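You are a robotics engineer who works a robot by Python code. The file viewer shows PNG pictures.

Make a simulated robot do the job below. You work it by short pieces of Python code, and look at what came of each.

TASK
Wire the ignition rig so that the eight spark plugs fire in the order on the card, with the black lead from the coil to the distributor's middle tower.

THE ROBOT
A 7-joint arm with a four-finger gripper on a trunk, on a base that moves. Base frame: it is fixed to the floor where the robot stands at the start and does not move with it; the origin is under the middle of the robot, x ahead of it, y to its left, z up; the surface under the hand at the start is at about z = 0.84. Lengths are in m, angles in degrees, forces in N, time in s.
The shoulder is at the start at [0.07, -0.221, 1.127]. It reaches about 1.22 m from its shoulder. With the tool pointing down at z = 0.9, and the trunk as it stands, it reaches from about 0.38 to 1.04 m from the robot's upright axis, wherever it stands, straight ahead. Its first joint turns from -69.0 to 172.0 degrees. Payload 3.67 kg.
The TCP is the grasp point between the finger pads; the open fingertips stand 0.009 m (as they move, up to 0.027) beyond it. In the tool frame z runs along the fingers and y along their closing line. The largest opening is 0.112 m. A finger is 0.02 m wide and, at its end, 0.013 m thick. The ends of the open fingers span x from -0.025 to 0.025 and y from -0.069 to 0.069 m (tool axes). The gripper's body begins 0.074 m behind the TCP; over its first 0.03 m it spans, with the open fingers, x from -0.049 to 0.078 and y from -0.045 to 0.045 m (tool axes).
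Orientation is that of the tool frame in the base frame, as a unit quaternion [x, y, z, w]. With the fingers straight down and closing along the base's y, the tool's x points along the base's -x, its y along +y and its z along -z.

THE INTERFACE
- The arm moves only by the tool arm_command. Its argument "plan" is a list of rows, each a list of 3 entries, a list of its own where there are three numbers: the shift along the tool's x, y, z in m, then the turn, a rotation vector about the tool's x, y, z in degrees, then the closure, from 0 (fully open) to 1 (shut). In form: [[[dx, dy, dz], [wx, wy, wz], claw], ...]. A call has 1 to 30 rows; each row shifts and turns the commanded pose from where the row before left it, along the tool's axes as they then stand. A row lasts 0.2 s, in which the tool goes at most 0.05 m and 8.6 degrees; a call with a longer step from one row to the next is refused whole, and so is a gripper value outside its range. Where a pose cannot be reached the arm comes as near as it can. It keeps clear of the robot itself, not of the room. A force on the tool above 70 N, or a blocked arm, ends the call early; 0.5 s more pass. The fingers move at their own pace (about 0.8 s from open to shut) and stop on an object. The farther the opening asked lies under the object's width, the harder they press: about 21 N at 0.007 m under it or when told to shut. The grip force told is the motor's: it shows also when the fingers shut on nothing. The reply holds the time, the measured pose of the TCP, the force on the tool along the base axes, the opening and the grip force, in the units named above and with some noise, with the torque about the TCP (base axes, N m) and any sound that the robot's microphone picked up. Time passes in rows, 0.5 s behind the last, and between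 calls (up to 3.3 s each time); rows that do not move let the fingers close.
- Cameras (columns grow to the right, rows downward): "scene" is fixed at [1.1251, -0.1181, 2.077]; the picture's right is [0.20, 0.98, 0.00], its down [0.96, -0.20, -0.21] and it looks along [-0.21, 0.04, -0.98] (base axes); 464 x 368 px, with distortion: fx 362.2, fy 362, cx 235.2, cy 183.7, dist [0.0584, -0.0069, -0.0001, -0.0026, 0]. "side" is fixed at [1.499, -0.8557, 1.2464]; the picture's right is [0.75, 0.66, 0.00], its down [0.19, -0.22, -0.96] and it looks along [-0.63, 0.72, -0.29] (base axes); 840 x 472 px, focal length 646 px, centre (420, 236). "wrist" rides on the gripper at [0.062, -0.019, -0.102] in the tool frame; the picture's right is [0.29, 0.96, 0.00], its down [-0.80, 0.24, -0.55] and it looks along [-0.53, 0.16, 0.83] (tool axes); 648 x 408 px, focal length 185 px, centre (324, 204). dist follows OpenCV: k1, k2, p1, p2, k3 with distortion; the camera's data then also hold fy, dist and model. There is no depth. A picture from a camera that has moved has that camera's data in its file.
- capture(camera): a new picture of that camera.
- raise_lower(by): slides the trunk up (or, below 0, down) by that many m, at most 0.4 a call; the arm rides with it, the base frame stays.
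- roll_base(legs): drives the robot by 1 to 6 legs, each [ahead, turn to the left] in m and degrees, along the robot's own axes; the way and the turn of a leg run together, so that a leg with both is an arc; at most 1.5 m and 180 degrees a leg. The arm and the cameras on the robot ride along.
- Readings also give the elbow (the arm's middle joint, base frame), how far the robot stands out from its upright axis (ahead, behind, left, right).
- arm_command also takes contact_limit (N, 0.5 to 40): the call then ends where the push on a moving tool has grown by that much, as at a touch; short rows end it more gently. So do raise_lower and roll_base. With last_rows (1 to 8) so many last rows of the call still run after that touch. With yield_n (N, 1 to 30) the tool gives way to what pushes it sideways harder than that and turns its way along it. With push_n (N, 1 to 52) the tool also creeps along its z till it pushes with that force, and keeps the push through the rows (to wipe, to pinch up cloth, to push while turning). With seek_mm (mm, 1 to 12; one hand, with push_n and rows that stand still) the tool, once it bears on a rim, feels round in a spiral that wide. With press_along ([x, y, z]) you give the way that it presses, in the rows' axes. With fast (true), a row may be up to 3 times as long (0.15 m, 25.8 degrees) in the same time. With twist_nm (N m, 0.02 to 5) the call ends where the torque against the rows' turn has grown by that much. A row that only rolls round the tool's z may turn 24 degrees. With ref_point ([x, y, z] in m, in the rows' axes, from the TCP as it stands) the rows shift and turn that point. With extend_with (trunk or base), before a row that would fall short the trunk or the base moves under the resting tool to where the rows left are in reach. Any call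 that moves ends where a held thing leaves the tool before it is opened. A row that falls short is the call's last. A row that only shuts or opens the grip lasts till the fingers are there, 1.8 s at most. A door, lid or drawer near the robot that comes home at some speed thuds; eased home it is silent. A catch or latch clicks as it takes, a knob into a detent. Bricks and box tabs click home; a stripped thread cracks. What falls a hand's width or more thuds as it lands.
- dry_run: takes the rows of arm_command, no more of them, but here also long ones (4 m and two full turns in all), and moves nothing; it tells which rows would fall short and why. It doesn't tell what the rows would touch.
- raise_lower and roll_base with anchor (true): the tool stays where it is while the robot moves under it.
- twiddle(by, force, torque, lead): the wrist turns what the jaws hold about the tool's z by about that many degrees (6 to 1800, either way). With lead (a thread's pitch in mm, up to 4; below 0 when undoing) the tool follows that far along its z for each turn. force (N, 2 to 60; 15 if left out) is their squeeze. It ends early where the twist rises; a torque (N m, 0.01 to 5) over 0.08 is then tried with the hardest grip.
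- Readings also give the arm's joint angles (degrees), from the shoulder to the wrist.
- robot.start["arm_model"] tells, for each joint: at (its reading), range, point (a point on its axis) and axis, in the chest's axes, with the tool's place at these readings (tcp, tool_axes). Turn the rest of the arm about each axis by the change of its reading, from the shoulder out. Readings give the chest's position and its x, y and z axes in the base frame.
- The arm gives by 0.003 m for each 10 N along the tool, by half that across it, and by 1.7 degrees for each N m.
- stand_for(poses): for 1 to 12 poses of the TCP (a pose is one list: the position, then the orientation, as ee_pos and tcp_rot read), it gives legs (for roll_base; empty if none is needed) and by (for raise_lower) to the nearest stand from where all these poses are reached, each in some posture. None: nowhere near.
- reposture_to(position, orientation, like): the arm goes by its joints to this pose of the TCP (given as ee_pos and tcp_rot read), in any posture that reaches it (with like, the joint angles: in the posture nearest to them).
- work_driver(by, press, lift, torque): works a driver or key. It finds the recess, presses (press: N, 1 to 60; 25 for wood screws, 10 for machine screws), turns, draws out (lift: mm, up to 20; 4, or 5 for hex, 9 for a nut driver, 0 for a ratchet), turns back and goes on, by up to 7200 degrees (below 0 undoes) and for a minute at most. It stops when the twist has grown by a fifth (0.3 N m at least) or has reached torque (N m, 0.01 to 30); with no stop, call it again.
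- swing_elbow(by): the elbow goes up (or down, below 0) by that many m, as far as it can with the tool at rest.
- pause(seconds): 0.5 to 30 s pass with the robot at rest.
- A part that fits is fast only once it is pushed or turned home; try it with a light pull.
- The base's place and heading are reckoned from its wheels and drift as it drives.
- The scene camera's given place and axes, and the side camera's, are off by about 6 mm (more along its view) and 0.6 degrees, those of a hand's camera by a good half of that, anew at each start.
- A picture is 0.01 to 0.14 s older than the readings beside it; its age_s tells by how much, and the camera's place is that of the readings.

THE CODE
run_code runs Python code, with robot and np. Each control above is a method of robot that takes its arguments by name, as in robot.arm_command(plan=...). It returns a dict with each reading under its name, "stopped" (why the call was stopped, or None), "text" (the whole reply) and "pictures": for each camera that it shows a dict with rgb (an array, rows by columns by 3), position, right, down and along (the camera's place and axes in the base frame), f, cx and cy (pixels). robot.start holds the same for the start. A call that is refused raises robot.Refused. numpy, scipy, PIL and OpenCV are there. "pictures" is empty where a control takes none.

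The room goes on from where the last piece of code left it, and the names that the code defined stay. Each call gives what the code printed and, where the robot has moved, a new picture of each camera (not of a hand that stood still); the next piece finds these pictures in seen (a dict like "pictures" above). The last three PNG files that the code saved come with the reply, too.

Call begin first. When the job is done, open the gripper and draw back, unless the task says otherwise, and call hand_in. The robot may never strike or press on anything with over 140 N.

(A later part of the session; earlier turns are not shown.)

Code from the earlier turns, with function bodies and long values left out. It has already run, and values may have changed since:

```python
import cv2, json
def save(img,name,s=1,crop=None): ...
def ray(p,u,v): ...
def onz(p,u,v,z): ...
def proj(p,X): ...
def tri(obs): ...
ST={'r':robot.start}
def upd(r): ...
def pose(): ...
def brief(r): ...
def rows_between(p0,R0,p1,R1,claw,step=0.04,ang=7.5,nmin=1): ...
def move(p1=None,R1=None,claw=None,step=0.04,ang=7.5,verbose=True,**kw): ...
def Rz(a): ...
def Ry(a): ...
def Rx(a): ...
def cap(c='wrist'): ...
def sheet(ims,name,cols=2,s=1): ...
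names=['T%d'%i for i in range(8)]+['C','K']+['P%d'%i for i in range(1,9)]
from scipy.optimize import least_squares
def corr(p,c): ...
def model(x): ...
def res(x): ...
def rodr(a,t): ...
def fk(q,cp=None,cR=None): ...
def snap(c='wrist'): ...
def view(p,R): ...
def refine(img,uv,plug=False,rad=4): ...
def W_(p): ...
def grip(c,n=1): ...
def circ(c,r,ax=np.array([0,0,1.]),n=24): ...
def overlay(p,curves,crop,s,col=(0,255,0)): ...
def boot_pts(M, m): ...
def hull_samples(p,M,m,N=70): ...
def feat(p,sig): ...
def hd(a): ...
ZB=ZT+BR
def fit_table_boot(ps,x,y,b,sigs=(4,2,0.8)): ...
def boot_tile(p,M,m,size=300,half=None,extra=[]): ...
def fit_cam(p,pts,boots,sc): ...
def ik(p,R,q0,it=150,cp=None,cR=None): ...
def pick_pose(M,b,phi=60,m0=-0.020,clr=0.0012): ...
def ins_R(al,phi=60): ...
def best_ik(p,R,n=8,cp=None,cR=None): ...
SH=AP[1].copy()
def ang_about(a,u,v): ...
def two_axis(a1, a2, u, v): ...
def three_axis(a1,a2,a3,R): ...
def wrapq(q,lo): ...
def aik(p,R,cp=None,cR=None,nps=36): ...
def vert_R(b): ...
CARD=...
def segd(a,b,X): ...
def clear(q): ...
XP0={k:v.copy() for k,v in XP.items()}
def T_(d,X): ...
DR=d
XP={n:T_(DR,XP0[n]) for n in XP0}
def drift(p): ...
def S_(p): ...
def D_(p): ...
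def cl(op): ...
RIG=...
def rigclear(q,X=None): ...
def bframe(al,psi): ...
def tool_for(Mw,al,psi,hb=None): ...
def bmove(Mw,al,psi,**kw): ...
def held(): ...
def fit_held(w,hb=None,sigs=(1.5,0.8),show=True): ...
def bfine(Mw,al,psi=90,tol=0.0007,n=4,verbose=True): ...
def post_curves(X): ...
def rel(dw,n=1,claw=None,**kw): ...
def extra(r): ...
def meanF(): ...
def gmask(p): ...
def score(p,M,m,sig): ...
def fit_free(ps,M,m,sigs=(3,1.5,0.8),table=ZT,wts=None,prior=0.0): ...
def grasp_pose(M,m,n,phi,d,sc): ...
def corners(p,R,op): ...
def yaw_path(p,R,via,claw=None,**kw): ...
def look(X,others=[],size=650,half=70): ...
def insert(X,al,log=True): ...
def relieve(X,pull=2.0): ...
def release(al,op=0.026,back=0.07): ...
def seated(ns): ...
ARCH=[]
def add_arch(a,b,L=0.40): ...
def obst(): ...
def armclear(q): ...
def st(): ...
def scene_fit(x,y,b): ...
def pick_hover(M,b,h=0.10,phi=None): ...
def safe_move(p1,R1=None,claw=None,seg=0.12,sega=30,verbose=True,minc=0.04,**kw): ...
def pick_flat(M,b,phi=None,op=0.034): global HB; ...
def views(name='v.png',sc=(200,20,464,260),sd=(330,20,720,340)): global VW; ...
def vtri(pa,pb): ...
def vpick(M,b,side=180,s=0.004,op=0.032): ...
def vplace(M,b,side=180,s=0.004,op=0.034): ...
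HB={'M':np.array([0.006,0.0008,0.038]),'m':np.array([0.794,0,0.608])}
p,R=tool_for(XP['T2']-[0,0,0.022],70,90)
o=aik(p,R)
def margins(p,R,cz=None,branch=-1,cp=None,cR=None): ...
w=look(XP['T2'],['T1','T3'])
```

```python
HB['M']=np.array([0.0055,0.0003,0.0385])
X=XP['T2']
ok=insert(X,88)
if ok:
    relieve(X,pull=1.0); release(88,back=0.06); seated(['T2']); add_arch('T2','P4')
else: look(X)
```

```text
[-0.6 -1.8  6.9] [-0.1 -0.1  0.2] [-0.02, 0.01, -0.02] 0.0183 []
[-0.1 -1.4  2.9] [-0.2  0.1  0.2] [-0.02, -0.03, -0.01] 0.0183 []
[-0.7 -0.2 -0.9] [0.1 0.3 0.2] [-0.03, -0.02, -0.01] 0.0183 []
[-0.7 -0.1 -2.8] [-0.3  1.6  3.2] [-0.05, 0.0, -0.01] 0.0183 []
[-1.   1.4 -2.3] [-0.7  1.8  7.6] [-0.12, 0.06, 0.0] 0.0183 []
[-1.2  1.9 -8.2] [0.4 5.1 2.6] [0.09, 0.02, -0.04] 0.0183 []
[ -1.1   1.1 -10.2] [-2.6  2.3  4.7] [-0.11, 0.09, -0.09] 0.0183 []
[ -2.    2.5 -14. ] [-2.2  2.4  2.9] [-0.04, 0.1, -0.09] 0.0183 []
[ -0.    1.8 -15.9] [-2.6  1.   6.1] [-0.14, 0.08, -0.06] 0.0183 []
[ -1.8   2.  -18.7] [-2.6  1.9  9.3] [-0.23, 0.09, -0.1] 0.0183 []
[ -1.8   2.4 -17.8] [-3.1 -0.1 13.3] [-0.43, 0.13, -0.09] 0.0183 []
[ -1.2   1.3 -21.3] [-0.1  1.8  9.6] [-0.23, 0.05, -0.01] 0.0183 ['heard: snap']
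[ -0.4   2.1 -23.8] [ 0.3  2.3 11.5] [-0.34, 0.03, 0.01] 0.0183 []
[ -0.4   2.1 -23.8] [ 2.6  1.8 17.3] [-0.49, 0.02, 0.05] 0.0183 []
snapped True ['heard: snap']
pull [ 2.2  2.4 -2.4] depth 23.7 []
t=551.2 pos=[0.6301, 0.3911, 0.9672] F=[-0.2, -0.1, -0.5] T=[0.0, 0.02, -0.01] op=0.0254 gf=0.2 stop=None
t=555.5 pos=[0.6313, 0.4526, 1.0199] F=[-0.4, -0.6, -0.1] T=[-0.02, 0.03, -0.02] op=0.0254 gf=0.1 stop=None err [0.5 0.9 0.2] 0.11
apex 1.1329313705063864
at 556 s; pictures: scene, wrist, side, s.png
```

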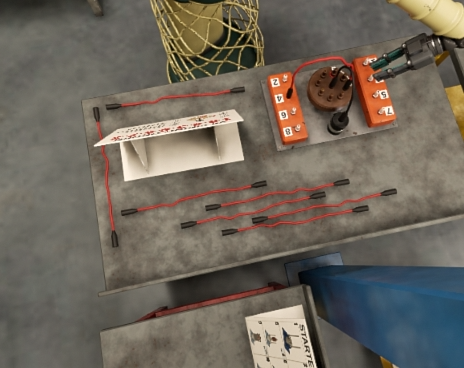

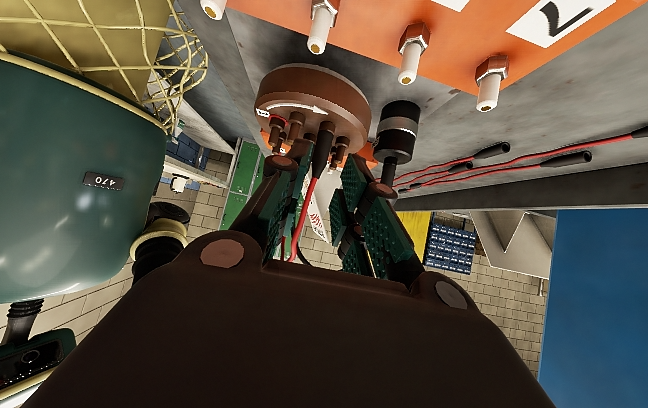

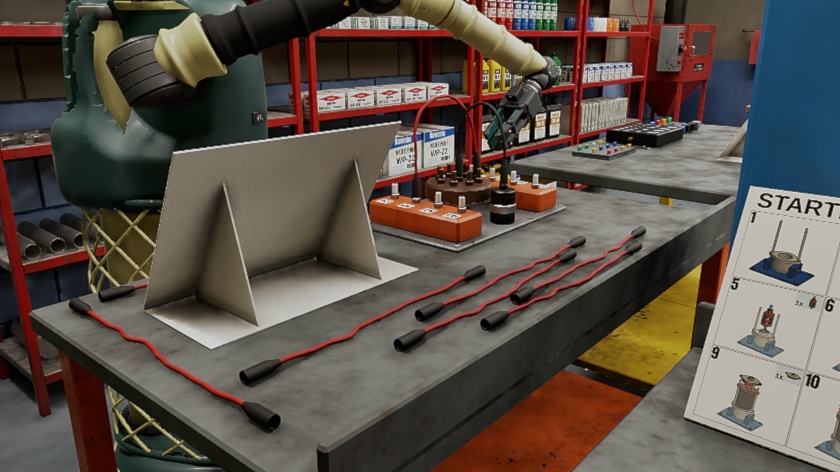

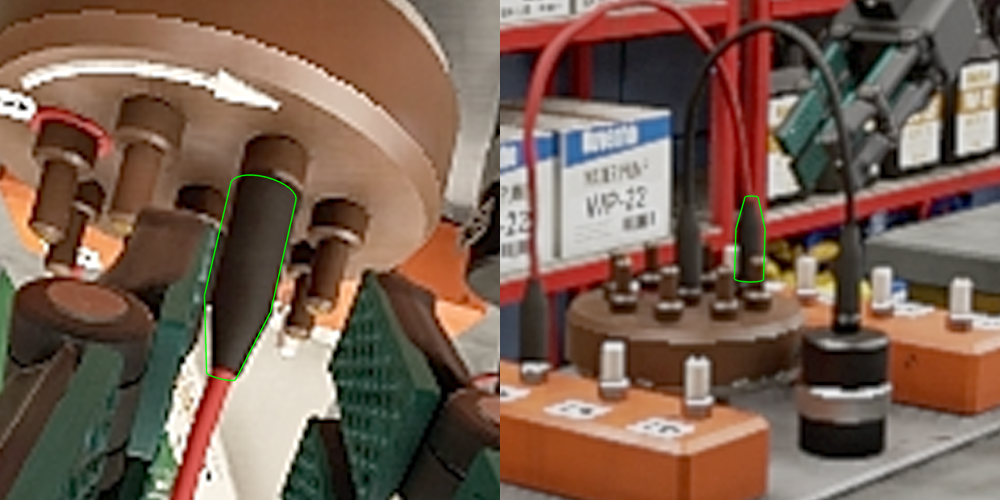

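```python
safe_move([0.66,0.52,1.12],ins_R(100,65))
HB58={'M':np.array([-0.0078,0,0.0395]),'m':np.array([0.53,0,0.848])}
HB38={'M':np.array([0.005,0,0.0388]),'m':np.array([0.794,0,0.608])}
def evalp(p,R,cp,cR,X=None,nps=36):
    X=obst() if X is None else X; best=None
    for mg,q,el in aik(p,R,np.array(cp,float),cR,nps):
        if q[5]>0 and abs(q[4])>120: continue
        w=p-R.apply([0,0,0.2215]); sh=np.array(cp)+cR@SH
        c=min(segd(sh,el,CARD)-0.07,segd(el,w,CARD)-0.06,segd(el,w,X)-0.047)
        s=min(mg/15,c/0.06)
        if best is None or s>best[0]: best=(s,mg,c,q)
    return best
T={}
T['F0']=pick_pose([1.0,-0.04,ZB],-90,58,-0.021); T['G0']=pick_pose([1.015,-0.15,ZB],-92,58,-0.021); T['D0']=pick_pose([0.92,-0.187,ZB],-91,58,-0.021); T['E0']=pick_pose([0.96,-0.279,ZB],-90,58,-0.021)
T['P3i']=tool_for(XP['P3'],135,90,HB58); T['P5i']=tool_for(XP['P5'],125,90,HB58); T['P7i']=tool_for(XP['P7'],110,90,HB58)
T['P3s']=pick_pose(XP['P3']+hd(25)*0.42,25,58,-0.021); T['P5s']=pick_pose(XP['P5']+hd(30)*0.42,30,58,-0.021); T['P1s']=pick_pose(XP['P1']+hd(30)*0.42,30,58,-0.021)
for n,al in dict(T3=48,T5=-60,T4=-45,T1=125,T6=-120,T7=-150,T0=150).items(): T[n]=tool_for(XP[n]-[0,0,0.02],al,90,HB58)
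print(' '*26+' '.join(f'{k:>7}' for k in T))
for bx,by,h in [(0,0,27),(0,0.35,10),(0,0.5,0),(0,0.5,15),(0,0.65,0),(0.08,0.55,0),(0.08,0.65,-10)]:
    for cz in (1.2,1.35):
        row=[evalp(p,R,[bx,by,cz],Rz(h).as_matrix(),nps=24) for p,R in T.values()]
        print(f'{str((bx,by,h,cz)):26}'+' '.join('   --  ' if b is None else f'{b[1]:3.0f}/{b[2]*100:3.0f}' for b in row))
```

```text
t=558.4 pos=[0.6571, 0.5233, 1.117] F=[0.8, -0.6, 0.4] op=0.0254 err [-2.9  3.3 -3. ] q [125 -18  36  53 -34 -94 150] card 0.38 rig 0.23 
                               F0      G0      D0      E0     P3i     P5i     P7i     P3s     P5s     P1s      T3      T5      T4      T1      T6      T7      T0
(0, 0, 27, 1.2)            24/  7  13/  6  11/  4  43/  4  17/ 11  17/  8  15/  6   0/ -1    --     2/  2  15/  6  33/  8  44/ 10  22/  9  13/  8  13/ 13  26/ 11
(0, 0, 27, 1.35)             --      --    14/  4  45/  6  19/ 10  19/  8  15/  7    --      --      --    20/  6  37/  8  48/ 10  24/ 10  17/  8  18/ 13  28/ 11
(0, 0.35, 10, 1.2)         33/ 12  30/  9  20/  8  25/  4  27/ 17  28/ 15  27/ 14  21/  6  19/  6  19/  7  15/  5  29/  8  37/ 10  19/ 14   4/  8    --     6/ 16
(0, 0.35, 10, 1.35)          --      --    23/  8  39/  1  29/ 14  29/ 13  28/ 13  18/  7  16/  8  16/  7  28/  7  33/  8  41/ 10  23/ 14  10/  8   2/ 13  11/ 16
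(0, 0.5, 0, 1.2)           28/  6    --    29/  7  32/  2  19/ 20  29/ 16  30/ 16  22/  7  19/  8  21/  7  19/  5  33/  8  39/ 10  14/ 15  12/  8    --     2/ 16
(0, 0.5, 0, 1.35)            --      --    37/  4    --    23/ 18  31/ 13  30/ 14  19/  7  23/  7  18/  7  37/  8  40/  8  47/ 10  18/ 15  16/  8   5/ 13   8/ 16
(0, 0.5, 15, 1.2)          39/ 11  43/  9  38/  9  45/  5  11/ 20  21/ 20  34/ 19  32/  7  31/  9  29/  7  15/ 10  20/  8  27/ 10   6/ 15   6/  8    --      --  
(0, 0.5, 15, 1.35)         43/ 11    --    42/  9    --    16/ 20  25/ 20  38/ 18  24/  7  22/ 11  23/  7  39/  8  33/  8  39/ 10  11/ 15  11/  8    --     1/ 16
(0, 0.65, 0, 1.2)          28/ -2    --    38/  5    --    10/ 20  21/ 20  35/ 20  24/  7  16/ 10  23/  7  29/  7  30/  8  27/  9   8/ 15  20/  8   6/ 13    --  
(0, 0.65, 0, 1.35)           --      --      --      --    15/ 20  25/ 20  39/ 18  18/  7  32/  9  19/  7  44/ 10  27/  8  35/ 10  13/ 15  24/  8  11/ 13   5/ 16
(0.08, 0.55, 0, 1.2)       43/ 12  37/ 10  23/  9  29/  6   6/ 20  16/ 20  29/ 16  27/  7  25/ 10  26/  7  22/  6  26/  8  32/ 10   2/ 15   4/  8    --      --  
(0.08, 0.55, 0, 1.35)      42/ 13    --    27/ 10    --    12/ 20  21/ 20  33/ 18  23/  7  30/  9  23/  7  35/  9  31/  8  36/ 10   7/ 15   9/  8    --      --  
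(0.08, 0.65, -10, 1.2)     31/  5    --    35/  7    --     5/ 20  16/ 20  29/ 17  24/  7  17/ 11  24/  7  32/  8  32/  8  25/  9   3/ 15  14/  8   1/ 13    --  
(0.08, 0.65, -10, 1.35)      --      --      --      --    11/ 20  21/ 20  32/ 18  20/  7  27/  9  21/  7  35/ 10  41/  8  35/ 10   9/ 15  19/  8   6/ 13   1/ 16
at 558 s; pictures: scene, wrist, side
```

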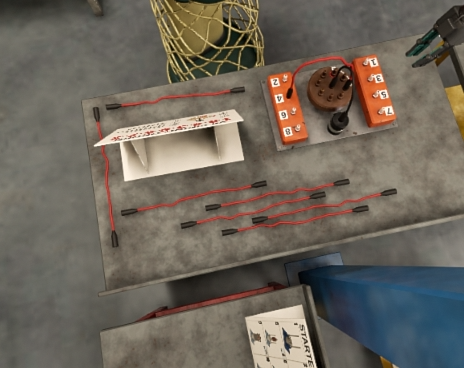

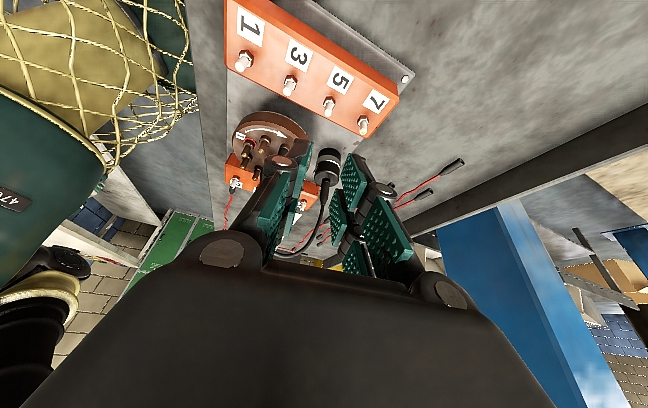

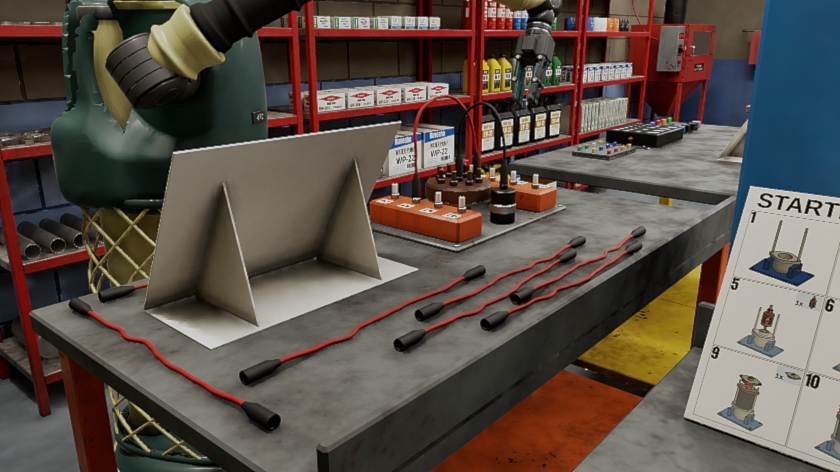

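```python
safe_move([0.58,0.45,1.25],vert_R(170))
upd(robot.raise_lower(by=0.15))
safe_move([0.52,0.25,1.38],vert_R(207)); st()
w=snap(); r=upd(robot.roll_base(legs=[[0,60]],contact_limit=15)); print(r['text'])
```

```text
t=562.1 pos=[0.5795, 0.4486, 1.2497] F=[0.3, 0.3, 0.1] op=0.0254 err [-0.5 -1.4 -0.3] q [135   7  60  83 -42 -79  95] card 0.39 rig 0.24 
t=567.4 pos=[0.5225, 0.2492, 1.3798] F=[0.1, 0.5, -0.2] op=0.0254 err [ 2.5 -0.8 -0.2] q [140  29  65 113 -49 -78  69] card 0.43 rig 0.33 
q [139.9, 29.3, 64.7, 112.9, -49.2, -78.5, 69.3] elbow [0.5455, -0.2262, 1.6754] card 0.434 rig 0.335 chest z 1.3253
t: 576.4
ee_pos: [0.0753, 0.5731, 1.3817]
tcp_rot: [-0.672, 0.741, 0.002, -0.002]
ft_force: [-1.0, -0.5, 0.1]
wrist_torque: [0.04, -0.03, 0.02]
opening: 0.0254
grip_force: 0.1
joint angles: [139.8, 29.4, 64.8, 112.8, -49.2, -78.4, 68.8]
elbow: [0.4862, 0.3302, 1.6722]
trunk travel left (down, up): [-0.774, 0.066]
robot x, y, heading: [-0.0001, -0.0011, 83.8]
stands out: [0.634, 0.28, 0.3, 0.537]
chest position: [0.0006, -0.0008, 1.3243]
chest axes: [[0.108, 0.9941, -0.0002], [-0.9941, 0.108, 0.0002], [0.0003, 0.0002, 1.0]]
at 576 s; pictures: scene, wrist, side
```

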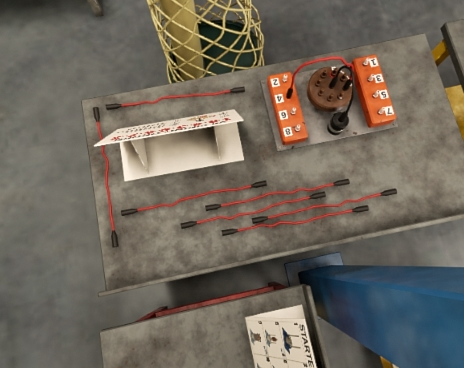

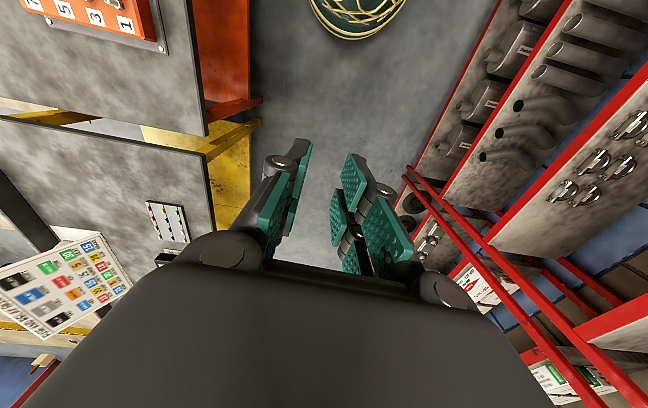

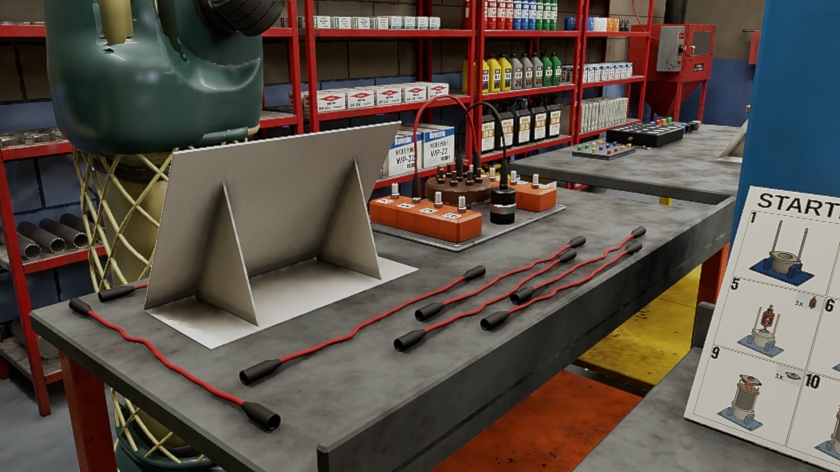

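```python
w=W_(seen['wrist']); print('shelf foot',onz(w,404,178,0),'table leg foot',onz(w,262,101,0))
r=upd(robot.roll_base(legs=[[0,3]])); print(r['robot x, y, heading'],r['stopped'])
r=upd(robot.roll_base(legs=[[0.52,0]])); print(r['robot x, y, heading'],r['stopped'])
h=r['robot x, y, heading'][2]
r=upd(robot.roll_base(legs=[[0,8-h]])); print(r['text'])
```

```text
shelf foot [-0.7468  1.0866  0.    ] table leg foot [0.4869 0.7097 0.    ]
[-0.0014, 0.0003, 86.4] None
[0.03, 0.5098, 87.0] None
t: 585.4
ee_pos: [0.5992, 0.6077, 1.379]
tcp_rot: [-0.099, 0.995, 0.002, -0.001]
ft_force: [0.1, -0.7, -0.1]
wrist_torque: [-0.03, 0.0, -0.04]
opening: 0.0254
grip_force: 0.1
joint angles: [139.9, 29.3, 64.7, 112.8, -49.2, -78.3, 68.8]
elbow: [0.4918, 0.1418, 1.6752]
trunk travel left (down, up): [-0.774, 0.066]
robot x, y, heading: [0.0298, 0.5128, 10.9]
stands out: [0.635, 0.28, 0.3, 0.536]
chest position: [0.0273, 0.5101, 1.3248]
chest axes: [[0.9818, 0.1897, -0.0003], [-0.1897, 0.9818, 0.0001], [0.0003, 0.0, 1.0]]
at 585 s; pictures: scene, wrist, side
```

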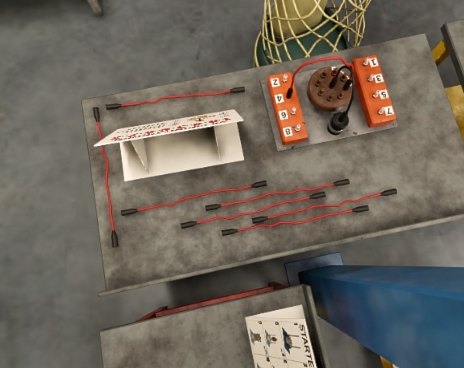

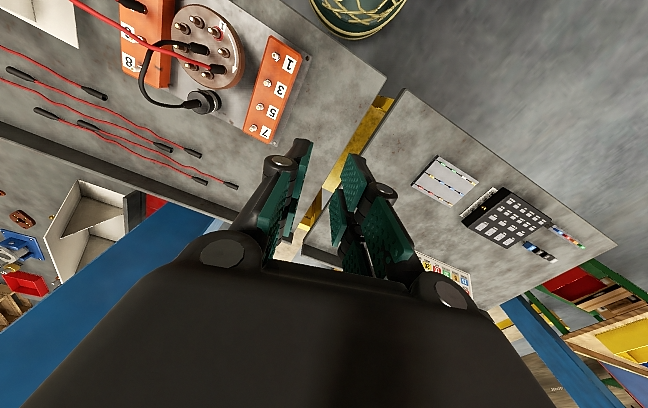

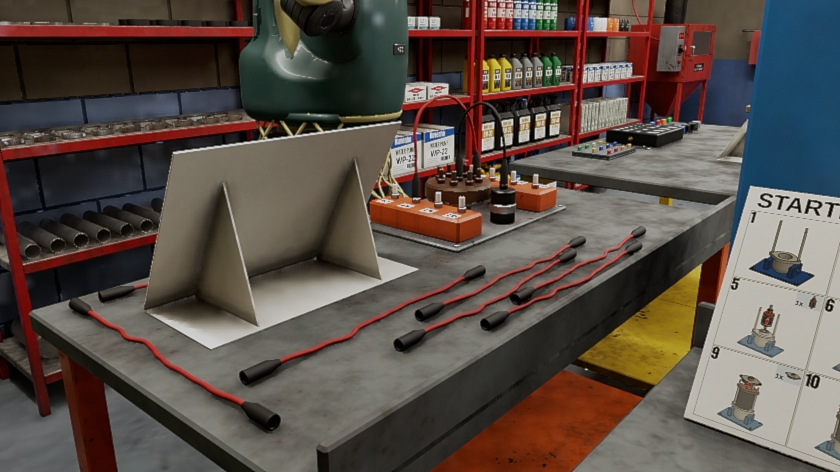

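```python
RV=[]
safe_move([0.62,0.52,1.15],vert_R(120),claw=0)
safe_move([0.63,0.46,1.04],vert_R(100)); RV.append(W_(snap()))
safe_move([0.56,0.45,1.05],vert_R(160)); RV.append(W_(snap()))
safe_move([0.74,0.48,1.05],vert_R(80)); RV.append(W_(snap()))
def regshow(d=None):
    X={n:(XP[n] if d is None else T_(d,XP0[n])) for n in names}
    ims=[overlay(q,[circ(X[n],0.004) for n in names if (X[n]-q['position'])@q['along']>0.02],(120,0,530,270),2) for q in RV]
    sheet(ims,'b.png',2)
regshow()
```

```text
t=589.8 pos=[0.6208, 0.5204, 1.1519] F=[-0.9, -0.1, 0.0] op=0.112 err [0.8 0.4 1.9] q [140  27  37 125 -60 -50 137] card 0.5 rig 0.21 
t=591.7 pos=[0.6324, 0.4605, 1.0402] F=[0.6, 0.0, 0.4] op=0.112 err [2.4 0.5 0.2] q [135  24  24 126 -70 -36 158] card 0.42 rig 0.09 
t=594.6 pos=[0.5582, 0.4503, 1.0511] F=[0.5, 0.8, 0.4] op=0.112 err [-1.8  0.3  1.1] q [136  30  28 136 -80 -41 111] card 0.43 rig 0.11 
t=598.9 pos=[0.7385, 0.4786, 1.0489] F=[-0.1, -0.9, 0.9] op=0.112 err [-1.5 -1.4 -1.1] q [132  20  23 111 -54 -38 160] card 0.43 rig 0.13
at 599 s; pictures: scene, wrist, side, b.png
```

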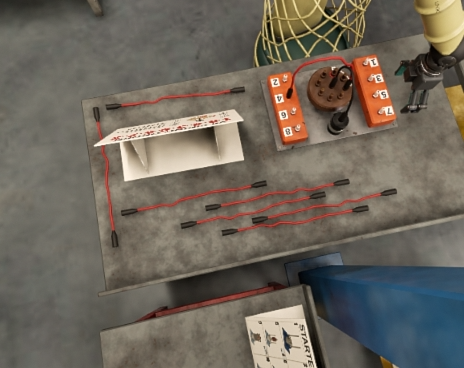

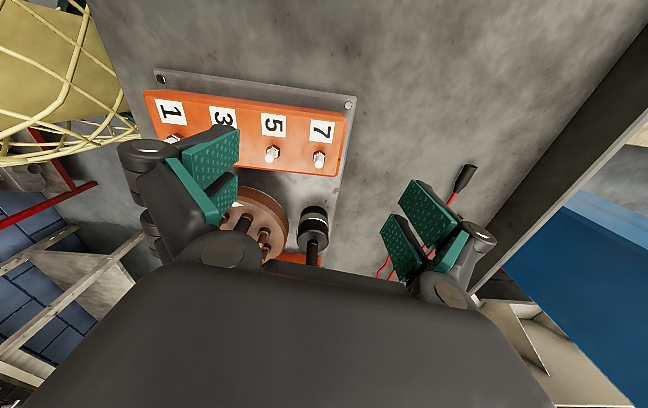

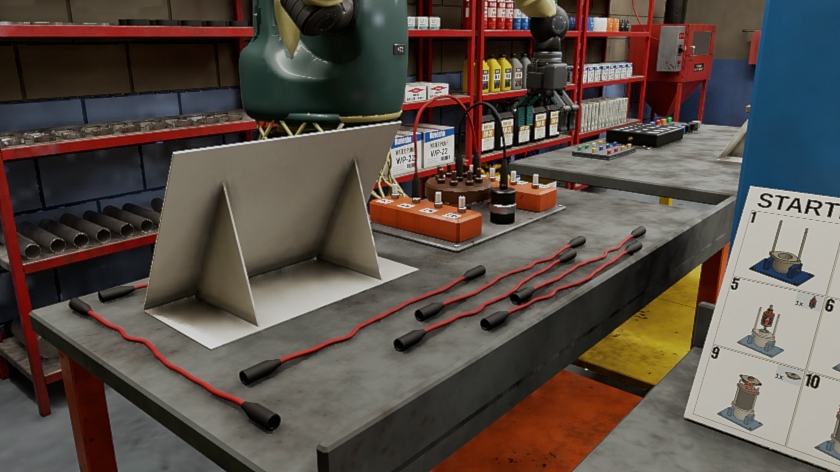

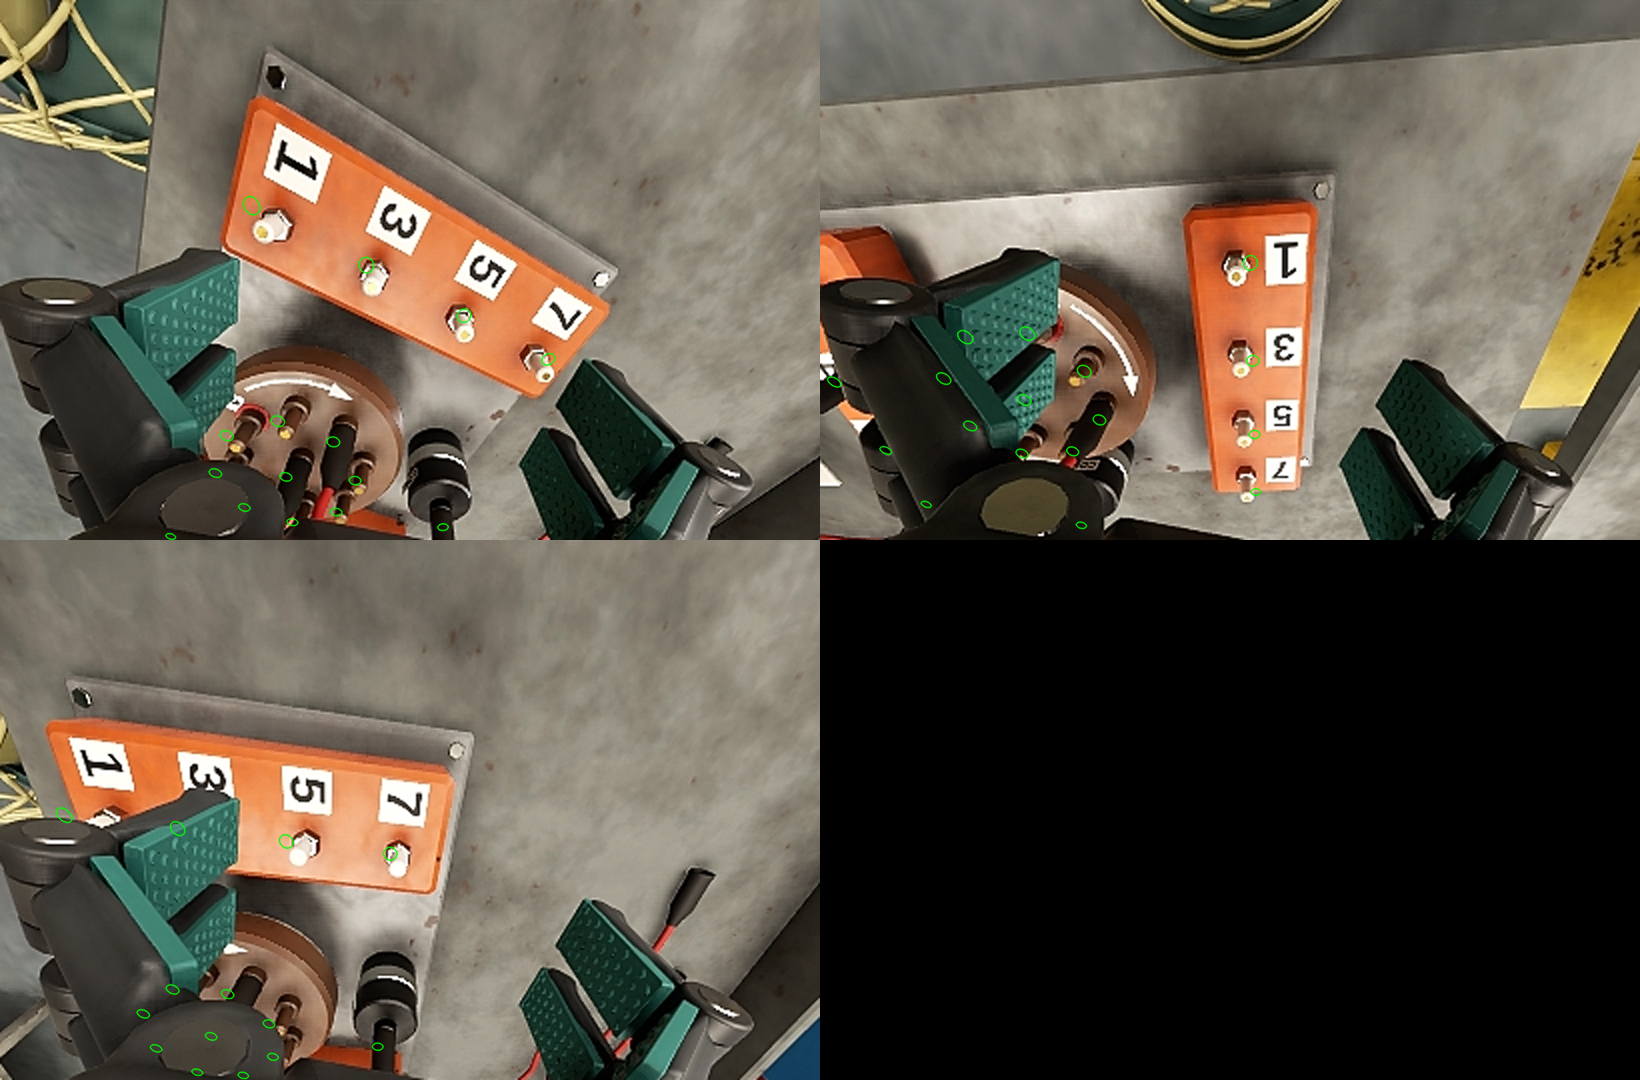

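```python
def regfit(obs,d):
    o=least_squares(lambda d:np.concatenate([proj(q,T_(d,XP0[n]))[0]-uv for q,n,uv in obs]+[[(d[2]-0.0002)/0.002]]),d,loss='soft_l1',f_scale=0.5,x_scale=[1e-3,1e-3,1e-3,0.3])
    print(o.x,len(obs),np.sqrt(np.mean(o.fun**2))); return o.x
def sheetuv(k,u,v): return np.array([(u-820*(k%2))/2+120,(v-540*(k//2))/2])
man={0:dict(P1=(261,232),P3=(370,287),P5=(466,334),P7=(548,374),T0=(236,448),T1=(286,434),T3=(359,490)),1:dict(P1=(1236,275),P3=(1241,371),P5=(1245,440),P7=(1247,496),T1=(1075,381)),2:dict(P5=(299,857),P7=(398,869))}
obs=[(RV[k],n,sheetuv(k,*uv)) for k,dd in man.items() for n,uv in dd.items()]
d=regfit(obs,DR.copy())
def set_frame(d):
    global DR,XP,RIG,ARCH,CARD
    def re(X): 
        X0=Rz(-DR[3]).apply(np.array(X)-DR[:3]-XP0['C'])+XP0['C']; return T_(d,X0)
    RIG=re(RIG); ARCH=[re(a) for a in ARCH]; CARD=re(CARD); DR=d.copy(); XP={n:T_(DR,XP0[n]) for n in XP0}
set_frame(d)
safe_move([0.74,0.46,1.12],vert_R(120))
safe_move([0.53,0.42,1.10],vert_R(170))
safe_move([0.535,0.345,1.04],ins_R(165,75)); RV.append(W_(snap()))
safe_move([0.53,0.44,1.10],vert_R(150))
safe_move([0.68,0.43,1.04],ins_R(85,75)); RV.append(W_(snap()))
def autoreg(vis,extraobs=[]):
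    d=DR.copy()
    for it in range(2):
        ob=list(extraobs); tiles=[]
        for k,ns in vis.items():
            q=RV[k]
            for n in ns:
                uv0=proj(q,T_(d,XP0[n]))[0]-0.5
                if not (6<uv0[0]<641 and 6<uv0[1]<400): continue
                uv=refine(q['rgb'],uv0,n[0]=='P',4)
                good=np.linalg.norm(uv-uv0)<2.5
                if good: ob.append((q,n,uv+0.5))
                im=cv2.getRectSubPix(np.ascontiguousarray(q['rgb']),(21,21),tuple(map(float,uv)))
                im=cv2.resize(im,None,fx=5,fy=5,interpolation=cv2.INTER_CUBIC); cv2.circle(im,(52,52),2,(0,0,255),-1)
                cv2.circle(im,tuple(int(a) for a in (52+5*(uv0-uv))),2,(255,0,0),-1); cv2.putText(im,f'{k}{n}',(2,14),0,0.5,(0,255,0) if good else (255,0,0),1); tiles.append(im)
        d=regfit(ob,d)
    sheet(tiles,'a.png',12); return d
d=autoreg({0:['P1','P3','P5','P7','T0','T1','T3'],1:['P1','P3','P5','T1'],3:['T0','T1','T7','T6','T5','P1','P3','P5'],4:['T0','T1','T3','T4','T5','P5','P7']})
RVall=RV; RV=RVall[3:]; regshow(d); RV=RVall
```

```text
[ 0.0087 -0.0133 -0.0006 -0.5279] 14 0.5211379975923728
t=601.5 pos=[0.7404, 0.4616, 1.1197] F=[-0.8, 0.3, 0.3] op=0.112 err [ 0.4  1.6 -0.3] q [134  30  31 112 -59 -52 122] card 0.43 rig 0.16 
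t=604.8 pos=[0.5319, 0.4215, 1.0997] F=[-0.7, 0.7, 0.4] op=0.112 err [ 1.9  1.5 -0.3] q [142  38  29 140 -77 -48  97] card 0.44 rig 0.14 
t: 605.7
ee_pos: [0.5341, 0.3873, 1.072]
tcp_rot: [0.106, 0.993, -0.01, 0.06]
ft_force: [0.9, 0.1, 0.3]
wrist_torque: [-0.02, 0.0, -0.01]
opening: 0.112
grip_force: 0.0
joint angles: [142.1, 37.5, 23.4, 143.9, -93.7, -45.8, 109.7]
elbow: [0.4782, 0.0629, 1.6393]
out of reach, approached as far as the arm can: row 2 (row 2: joint 4 at its end (1 is at the shoulder); short by 0.02 m and 3.0 degrees)
joints allow a turn about the tool's z of: [60.0, -280.0]
trunk travel left (down, up): [-0.774, 0.066]
robot x, y, heading: [0.0298, 0.5128, 11.0]
stands out: [0.525, 0.28, 0.3, 0.619]
chest position: [0.028, 0.5109, 1.3266]
chest axes: [[0.9817, 0.1905, -0.0001], [-0.1905, 0.9817, -0.0001], [0.0001, 0.0001, 1.0]]
Traceback (most recent call last):
  File "code68", line 17, in <module>
    safe_move([0.535,0.345,1.04],ins_R(165,75)); RV.append(W_(snap()))
    ~~~~~~~~~^^^^^^^^^^^^^^^^^^^^^^^^^^^^^^^^^^
  File "code46", line 17, in safe_move
    print(r['text']); raise RuntimeError('move fell short')
                      ^^^^^^^^^^^^^^^^^^^^^^^^^^^^^^^^^^^^^
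RuntimeError: move fell short
at 606 s; pictures: scene, wrist, side
```

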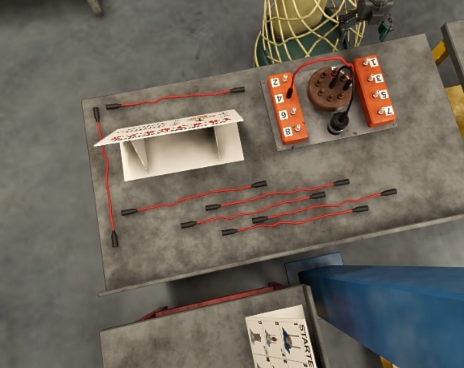

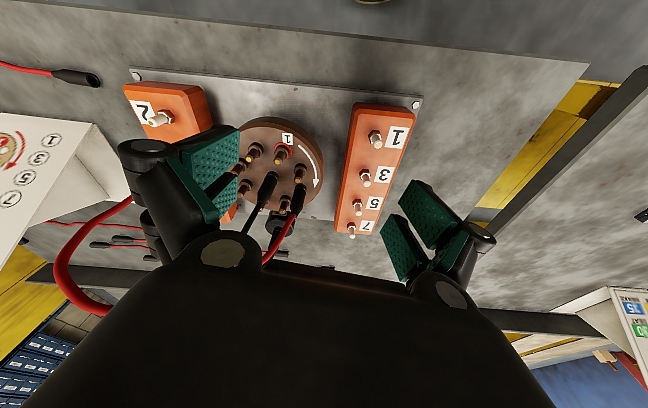

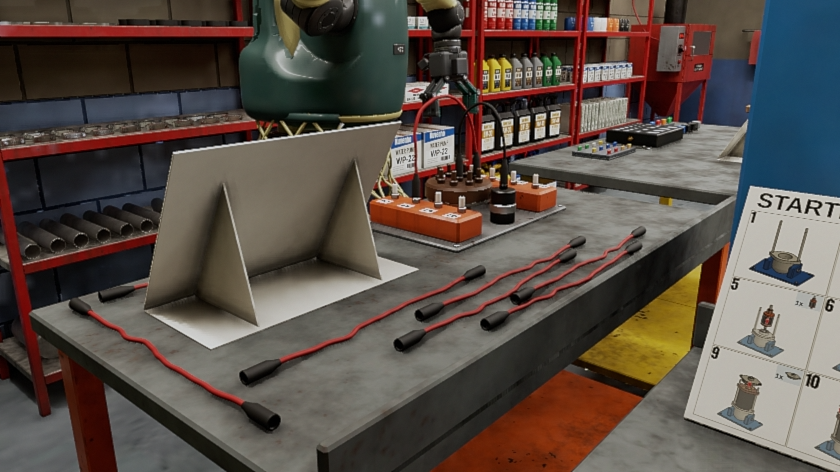

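```python
RV.append(W_(snap()))
safe_move([0.56,0.46,1.11],vert_R(150))
safe_move([0.69,0.43,1.04],ins_R(90,75)); RV.append(W_(snap()))
def autoreg(vis,extraobs=[]):
    d=DR.copy()
    for it in range(2):
        ob=list(extraobs); tiles=[]
        for k,ns in vis.items():
            q=RV[k]
            for n in ns:
                uv0=proj(q,T_(d,XP0[n]))[0]-0.5
                if not (6<uv0[0]<641 and 6<uv0[1]<400): continue
                uv=refine(q['rgb'],uv0,n[0]=='P',4)
                good=np.linalg.norm(uv-uv0)<2.5
                if good: ob.append((q,n,uv+0.5))
                im=cv2.getRectSubPix(np.ascontiguousarray(q['rgb']),(21,21),tuple(map(float,uv)))
                im=cv2.resize(im,None,fx=5,fy=5,interpolation=cv2.INTER_CUBIC); cv2.circle(im,(52,52),2,(0,0,255),-1)
                cv2.circle(im,tuple(int(a) for a in (52+5*(uv0-uv))),2,(255,0,0),-1); cv2.putText(im,f'{k}{n}',(2,14),0,0.5,(0,255,0) if good else (255,0,0),1); tiles.append(im)
        d=regfit(ob,d)
    sheet(tiles,'a.png',12); return d
d=autoreg({0:['P1','P3','P5','P7','T0','T1','T3'],1:['P1','P3','P5','T1'],3:['T0','T1','T7','P2','P1','P3','P5'],4:['T0','T1','T3','T4','T5','P5','P7','P3']})
RVall=RV; RV=RVall[3:]; regshow(d); RV=RVall
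```

```text
t=607.2 pos=[0.5611, 0.4592, 1.1103] F=[0.2, 0.0, -0.1] op=0.112 err [ 1.1 -0.8  0.3] q [140  33  33 135 -71 -48 115] card 0.46 rig 0.16 
t=610.3 pos=[0.69, 0.4304, 1.0408] F=[0.7, -0.1, -0.5] op=0.112 err [0.  0.4 0.8] q [133  18  23 117 -65 -48 162] card 0.42 rig 0.11 
[ 0.0084 -0.0134 -0.0001 -0.8741] 19 0.684320388906984
[ 0.0084 -0.0135 -0.0002 -0.8639] 18 0.7157882096028035
at 611 s; pictures: scene, wrist, side, a.png, b.png
```

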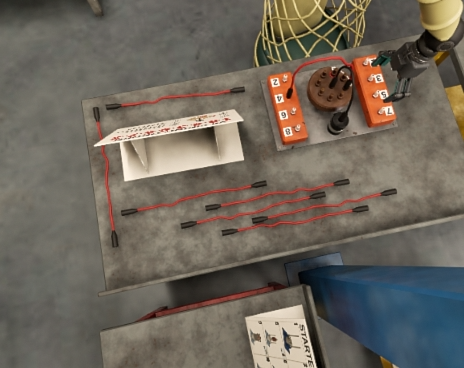

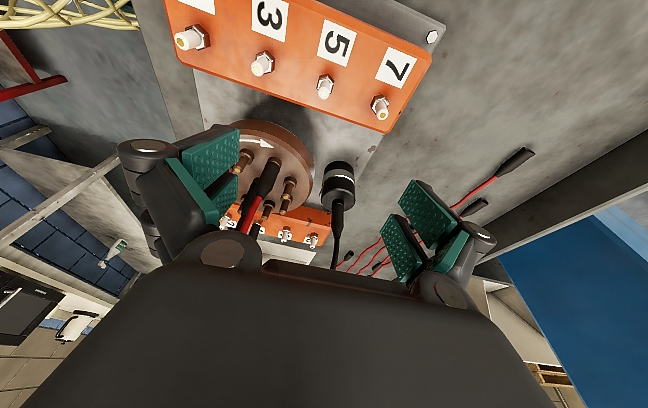

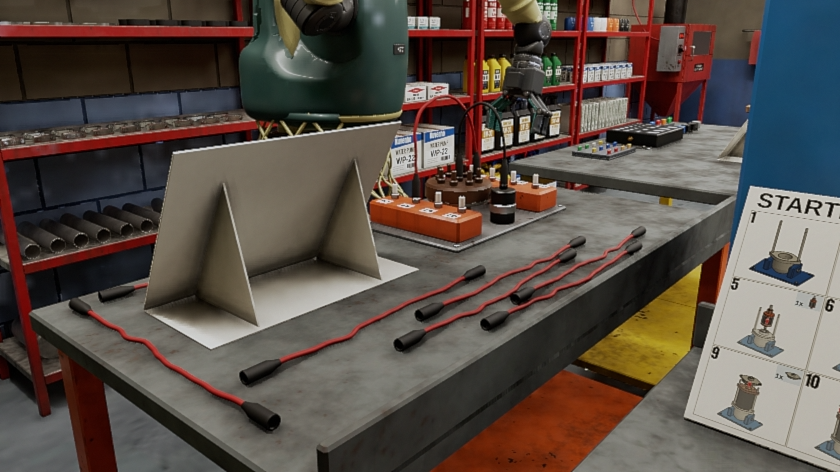

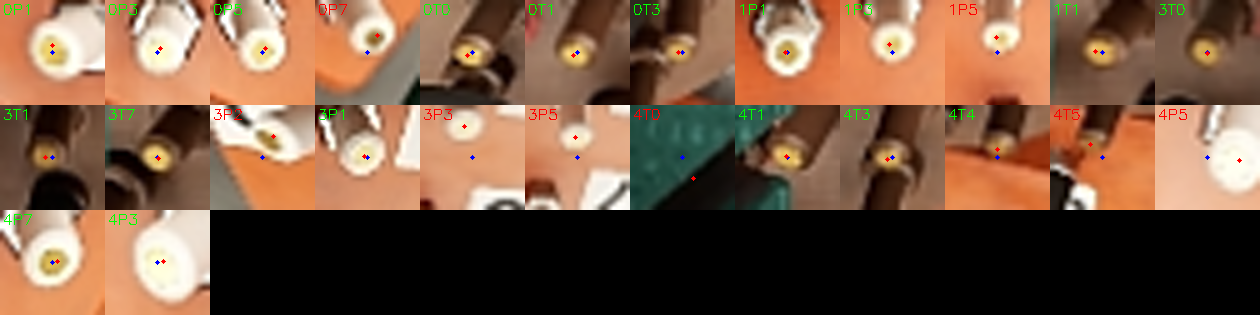

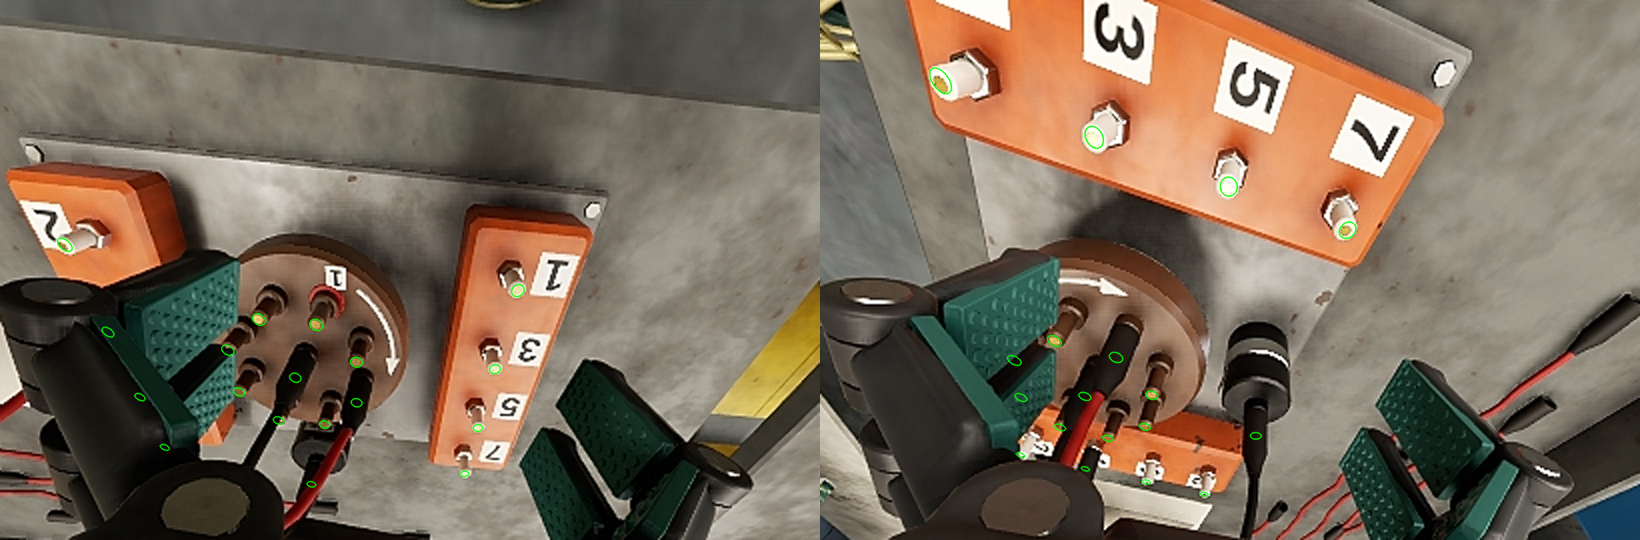

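```python
d[3]=-0.75; d[2]=0.0001; set_frame(d)
safe_move([0.80,0.44,1.14],vert_R(130),claw=cl(0.034))
s=S_(snap('scene')); LB={}
for k,(x,y,b) in dict(F0=(0.998,-0.0356,-90),G0=(1.016,-0.1447,-92),D0=(0.9226,-0.182,-91),E0=(0.964,-0.274,-89.5)).items():
    X=T_(DR,[x,y,ZB]); M,b,sc=fit_table_boot([s],X[0],X[1],b-0.7,(1.5,0.8)); LB[k]=(M,b); print(k,M,round(b,1),round(sc,2))
    for cz in (1.12,1.2,1.28):
        e=evalp(*pick_pose(M,b,58,-0.021),[0.028,0.511,cz],np.array(ST['r']['chest axes']).T); print('  ',cz,None if e is None else (round(e[1]),round(e[2],3),np.round(e[3])))
```

```text
t=614.2 pos=[0.8006, 0.4408, 1.1412] F=[0.5, -0.4, 0.3] op=0.0339 err [0.6 0.8 1.2] q [131  34  36 104 -60 -59 106] card 0.42 rig 0.18 
F0 [ 1.0005 -0.0548  0.8505] -92.3 0.61
   1.12 (34, np.float64(0.098), array([112.,  34.,  19.,  63.,  85.,  81., 126.]))
   1.2 (36, np.float64(0.111), array([104.,  33.,  21.,  59.,  84.,  79., 129.]))
   1.28 (38, np.float64(0.119), array([ 95.,  32.,  25.,  53.,  83.,  77., 130.]))
G0 [ 1.0175 -0.1635  0.8505] -93.6 0.66
   1.12 (48, np.float64(0.082), array([109.,  28.,  -4.,  50., -72., -66., -64.]))
   1.2 (44, np.float64(0.09), array([101.,  28.,  -1.,  46., -73., -64., -62.]))
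   1.28 (35, np.float64(0.092), array([ 91.,  28.,   4.,  37., -74., -64., -62.]))
D0 [ 0.9238 -0.2001  0.8505] -92.9 0.61
   1.12 (41, np.float64(0.077), array([115.,  18., -28.,  71., -59., -46., -59.]))
   1.2 (38, np.float64(0.093), array([105.,  15., -33.,  68., -48., -41., -60.]))
   1.28 (35, np.float64(0.094), array([ 95.,  12., -39.,  62., -35., -37., -62.]))
E0 [ 0.9645 -0.2925  0.8505] -90.7 0.61
   1.12 (44, np.float64(0.042), array([105.,  21., -39.,  55., -37., -41., -78.]))
   1.2 (42, np.float64(0.051), array([ 96.,  19., -44.,  51., -25., -38., -80.]))
   1.28 (42, np.float64(0.042), array([ 88.,  22., -40.,  44., -26., -40., -76.]))
at 615 s; pictures: scene, wrist, side
```

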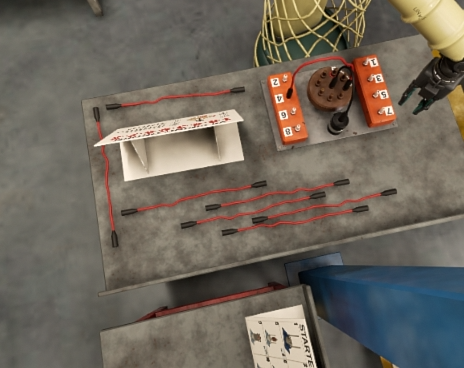

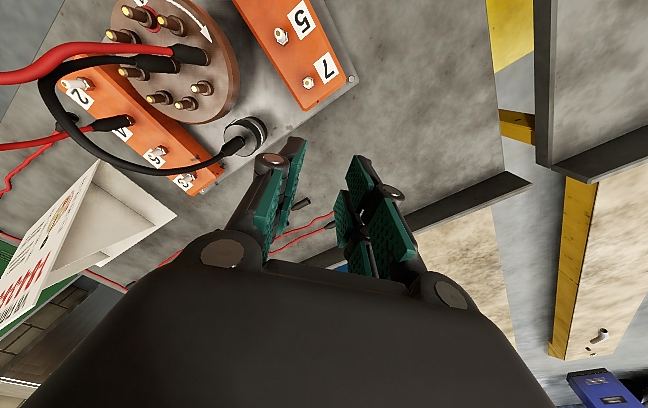

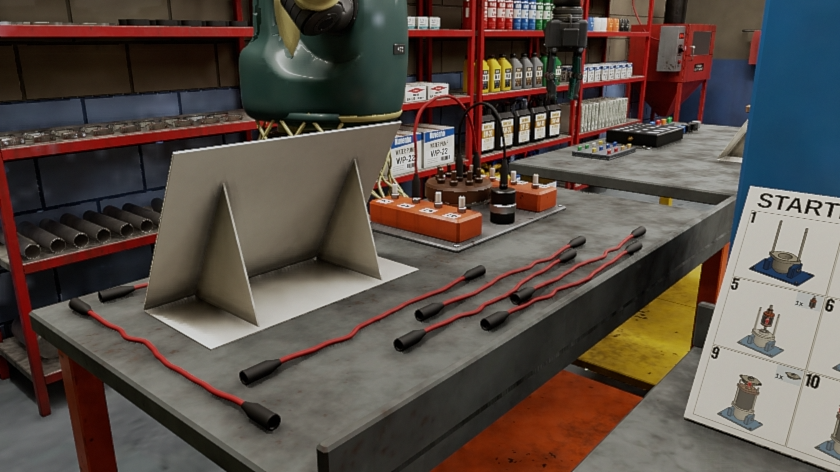

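```python
M0=-0.021
safe_move([0.92,0.30,1.14],vert_R(200))
upd(robot.raise_lower(by=-0.06,anchor=True))
safe_move([1.0,0.0,1.05],vert_R(268))
M,b=pick_hover(*LB['G0'],0.10)
upd(robot.swing_elbow(by=0.1)); st()
b=pick_flat(M,b)
```

```text
t=619.4 pos=[0.9198, 0.2992, 1.1431] F=[-0.3, 0.8, -0.1] op=0.0339 err [-0.2 -0.8  3.1] q [122  44  44  86 -65 -71  19] card 0.32 rig 0.22 
t=625.6 pos=[1.0001, 0.0046, 1.0478] F=[-0.5, 0.2, -0.1] op=0.0339 err [ 0.1  4.6 -2.2] q [110  54  50  58 -67 -77 -80] card 0.15 rig 0.27 
t=629.0 pos=[1.0197, -0.1349, 0.9757] F=[-0.4, 0.2, -0.1] op=0.0339 err [ 0.3 -1.4 -1.6] q [ 100   39   27   48 -100  -77  -62] card 0.09 rig 0.18 
hover fit [ 1.0176 -0.162   0.8505] -92.9 0.74
at pick: q [ 90.  36.  29.  40. -99. -73. -60.] e 0.0 card 0.056 rig 0.11
q [103.8, 30.0, 3.0, 48.0, -78.2, -66.9, -61.8] elbow [0.6273, 0.1379, 1.3396] card 0.122 rig 0.168 chest z 1.2692
t=631.8 pos=[1.02, -0.1325, 0.9042] F=[0.0, 0.5, -0.1] op=0.0339 err [ 0.9 -0.5  0.9] q [ 96  29   4  42 -76 -65 -60] card 0.1 rig 0.11 
[ 1.017  -0.1615  0.8505] -92.8 0.72
t=633.8 pos=[1.0193, -0.1313, 0.8866] F=[0.3, -0.3, 0.1] T=[0.01, 0.0, -0.02] op=0.0339 gf=0.1 stop=None err [0.8 0.2 1. ] 0.12
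t=635.0 pos=[1.0168, -0.1314, 0.8781] F=[-0.1, 0.0, -0.1] T=[-0.04, -0.01, 0.0] op=0.0339 gf=0.1 stop=None err [-1.7  0.1  0.5] 0.45
corner 1.9
in tool [-0.0064 -0.0021  0.042 ] [0.5321 0.0043 0.8467] 0.61
t=636.2 pos=[1.0168, -0.1315, 0.878] F=[0.1, 0.0, 0.3] T=[0.0, -0.01, -0.02] op=0.0179 gf=20.8 stop=None
{'M': array([-0.0064,  0.0003,  0.0417]), 'm': array([0.5315, 0.    , 0.8471])}
t=637.9 pos=[1.0161, -0.1309, 0.9355] F=[-0.6, -0.3, 0.2] op=0.0179 err [-0.8  0.5 -2.6] q [102  29   2  48 -77 -65 -61] card 0.11 rig 0.14 
held fit [-0.0383 -0.6609  0.6876  1.0276 -0.7158] [-0.006  -0.0007  0.0422] [ 0.5466 -0.0125  0.8373] 0.5
at 638 s; pictures: scene, wrist, side, a.png
```

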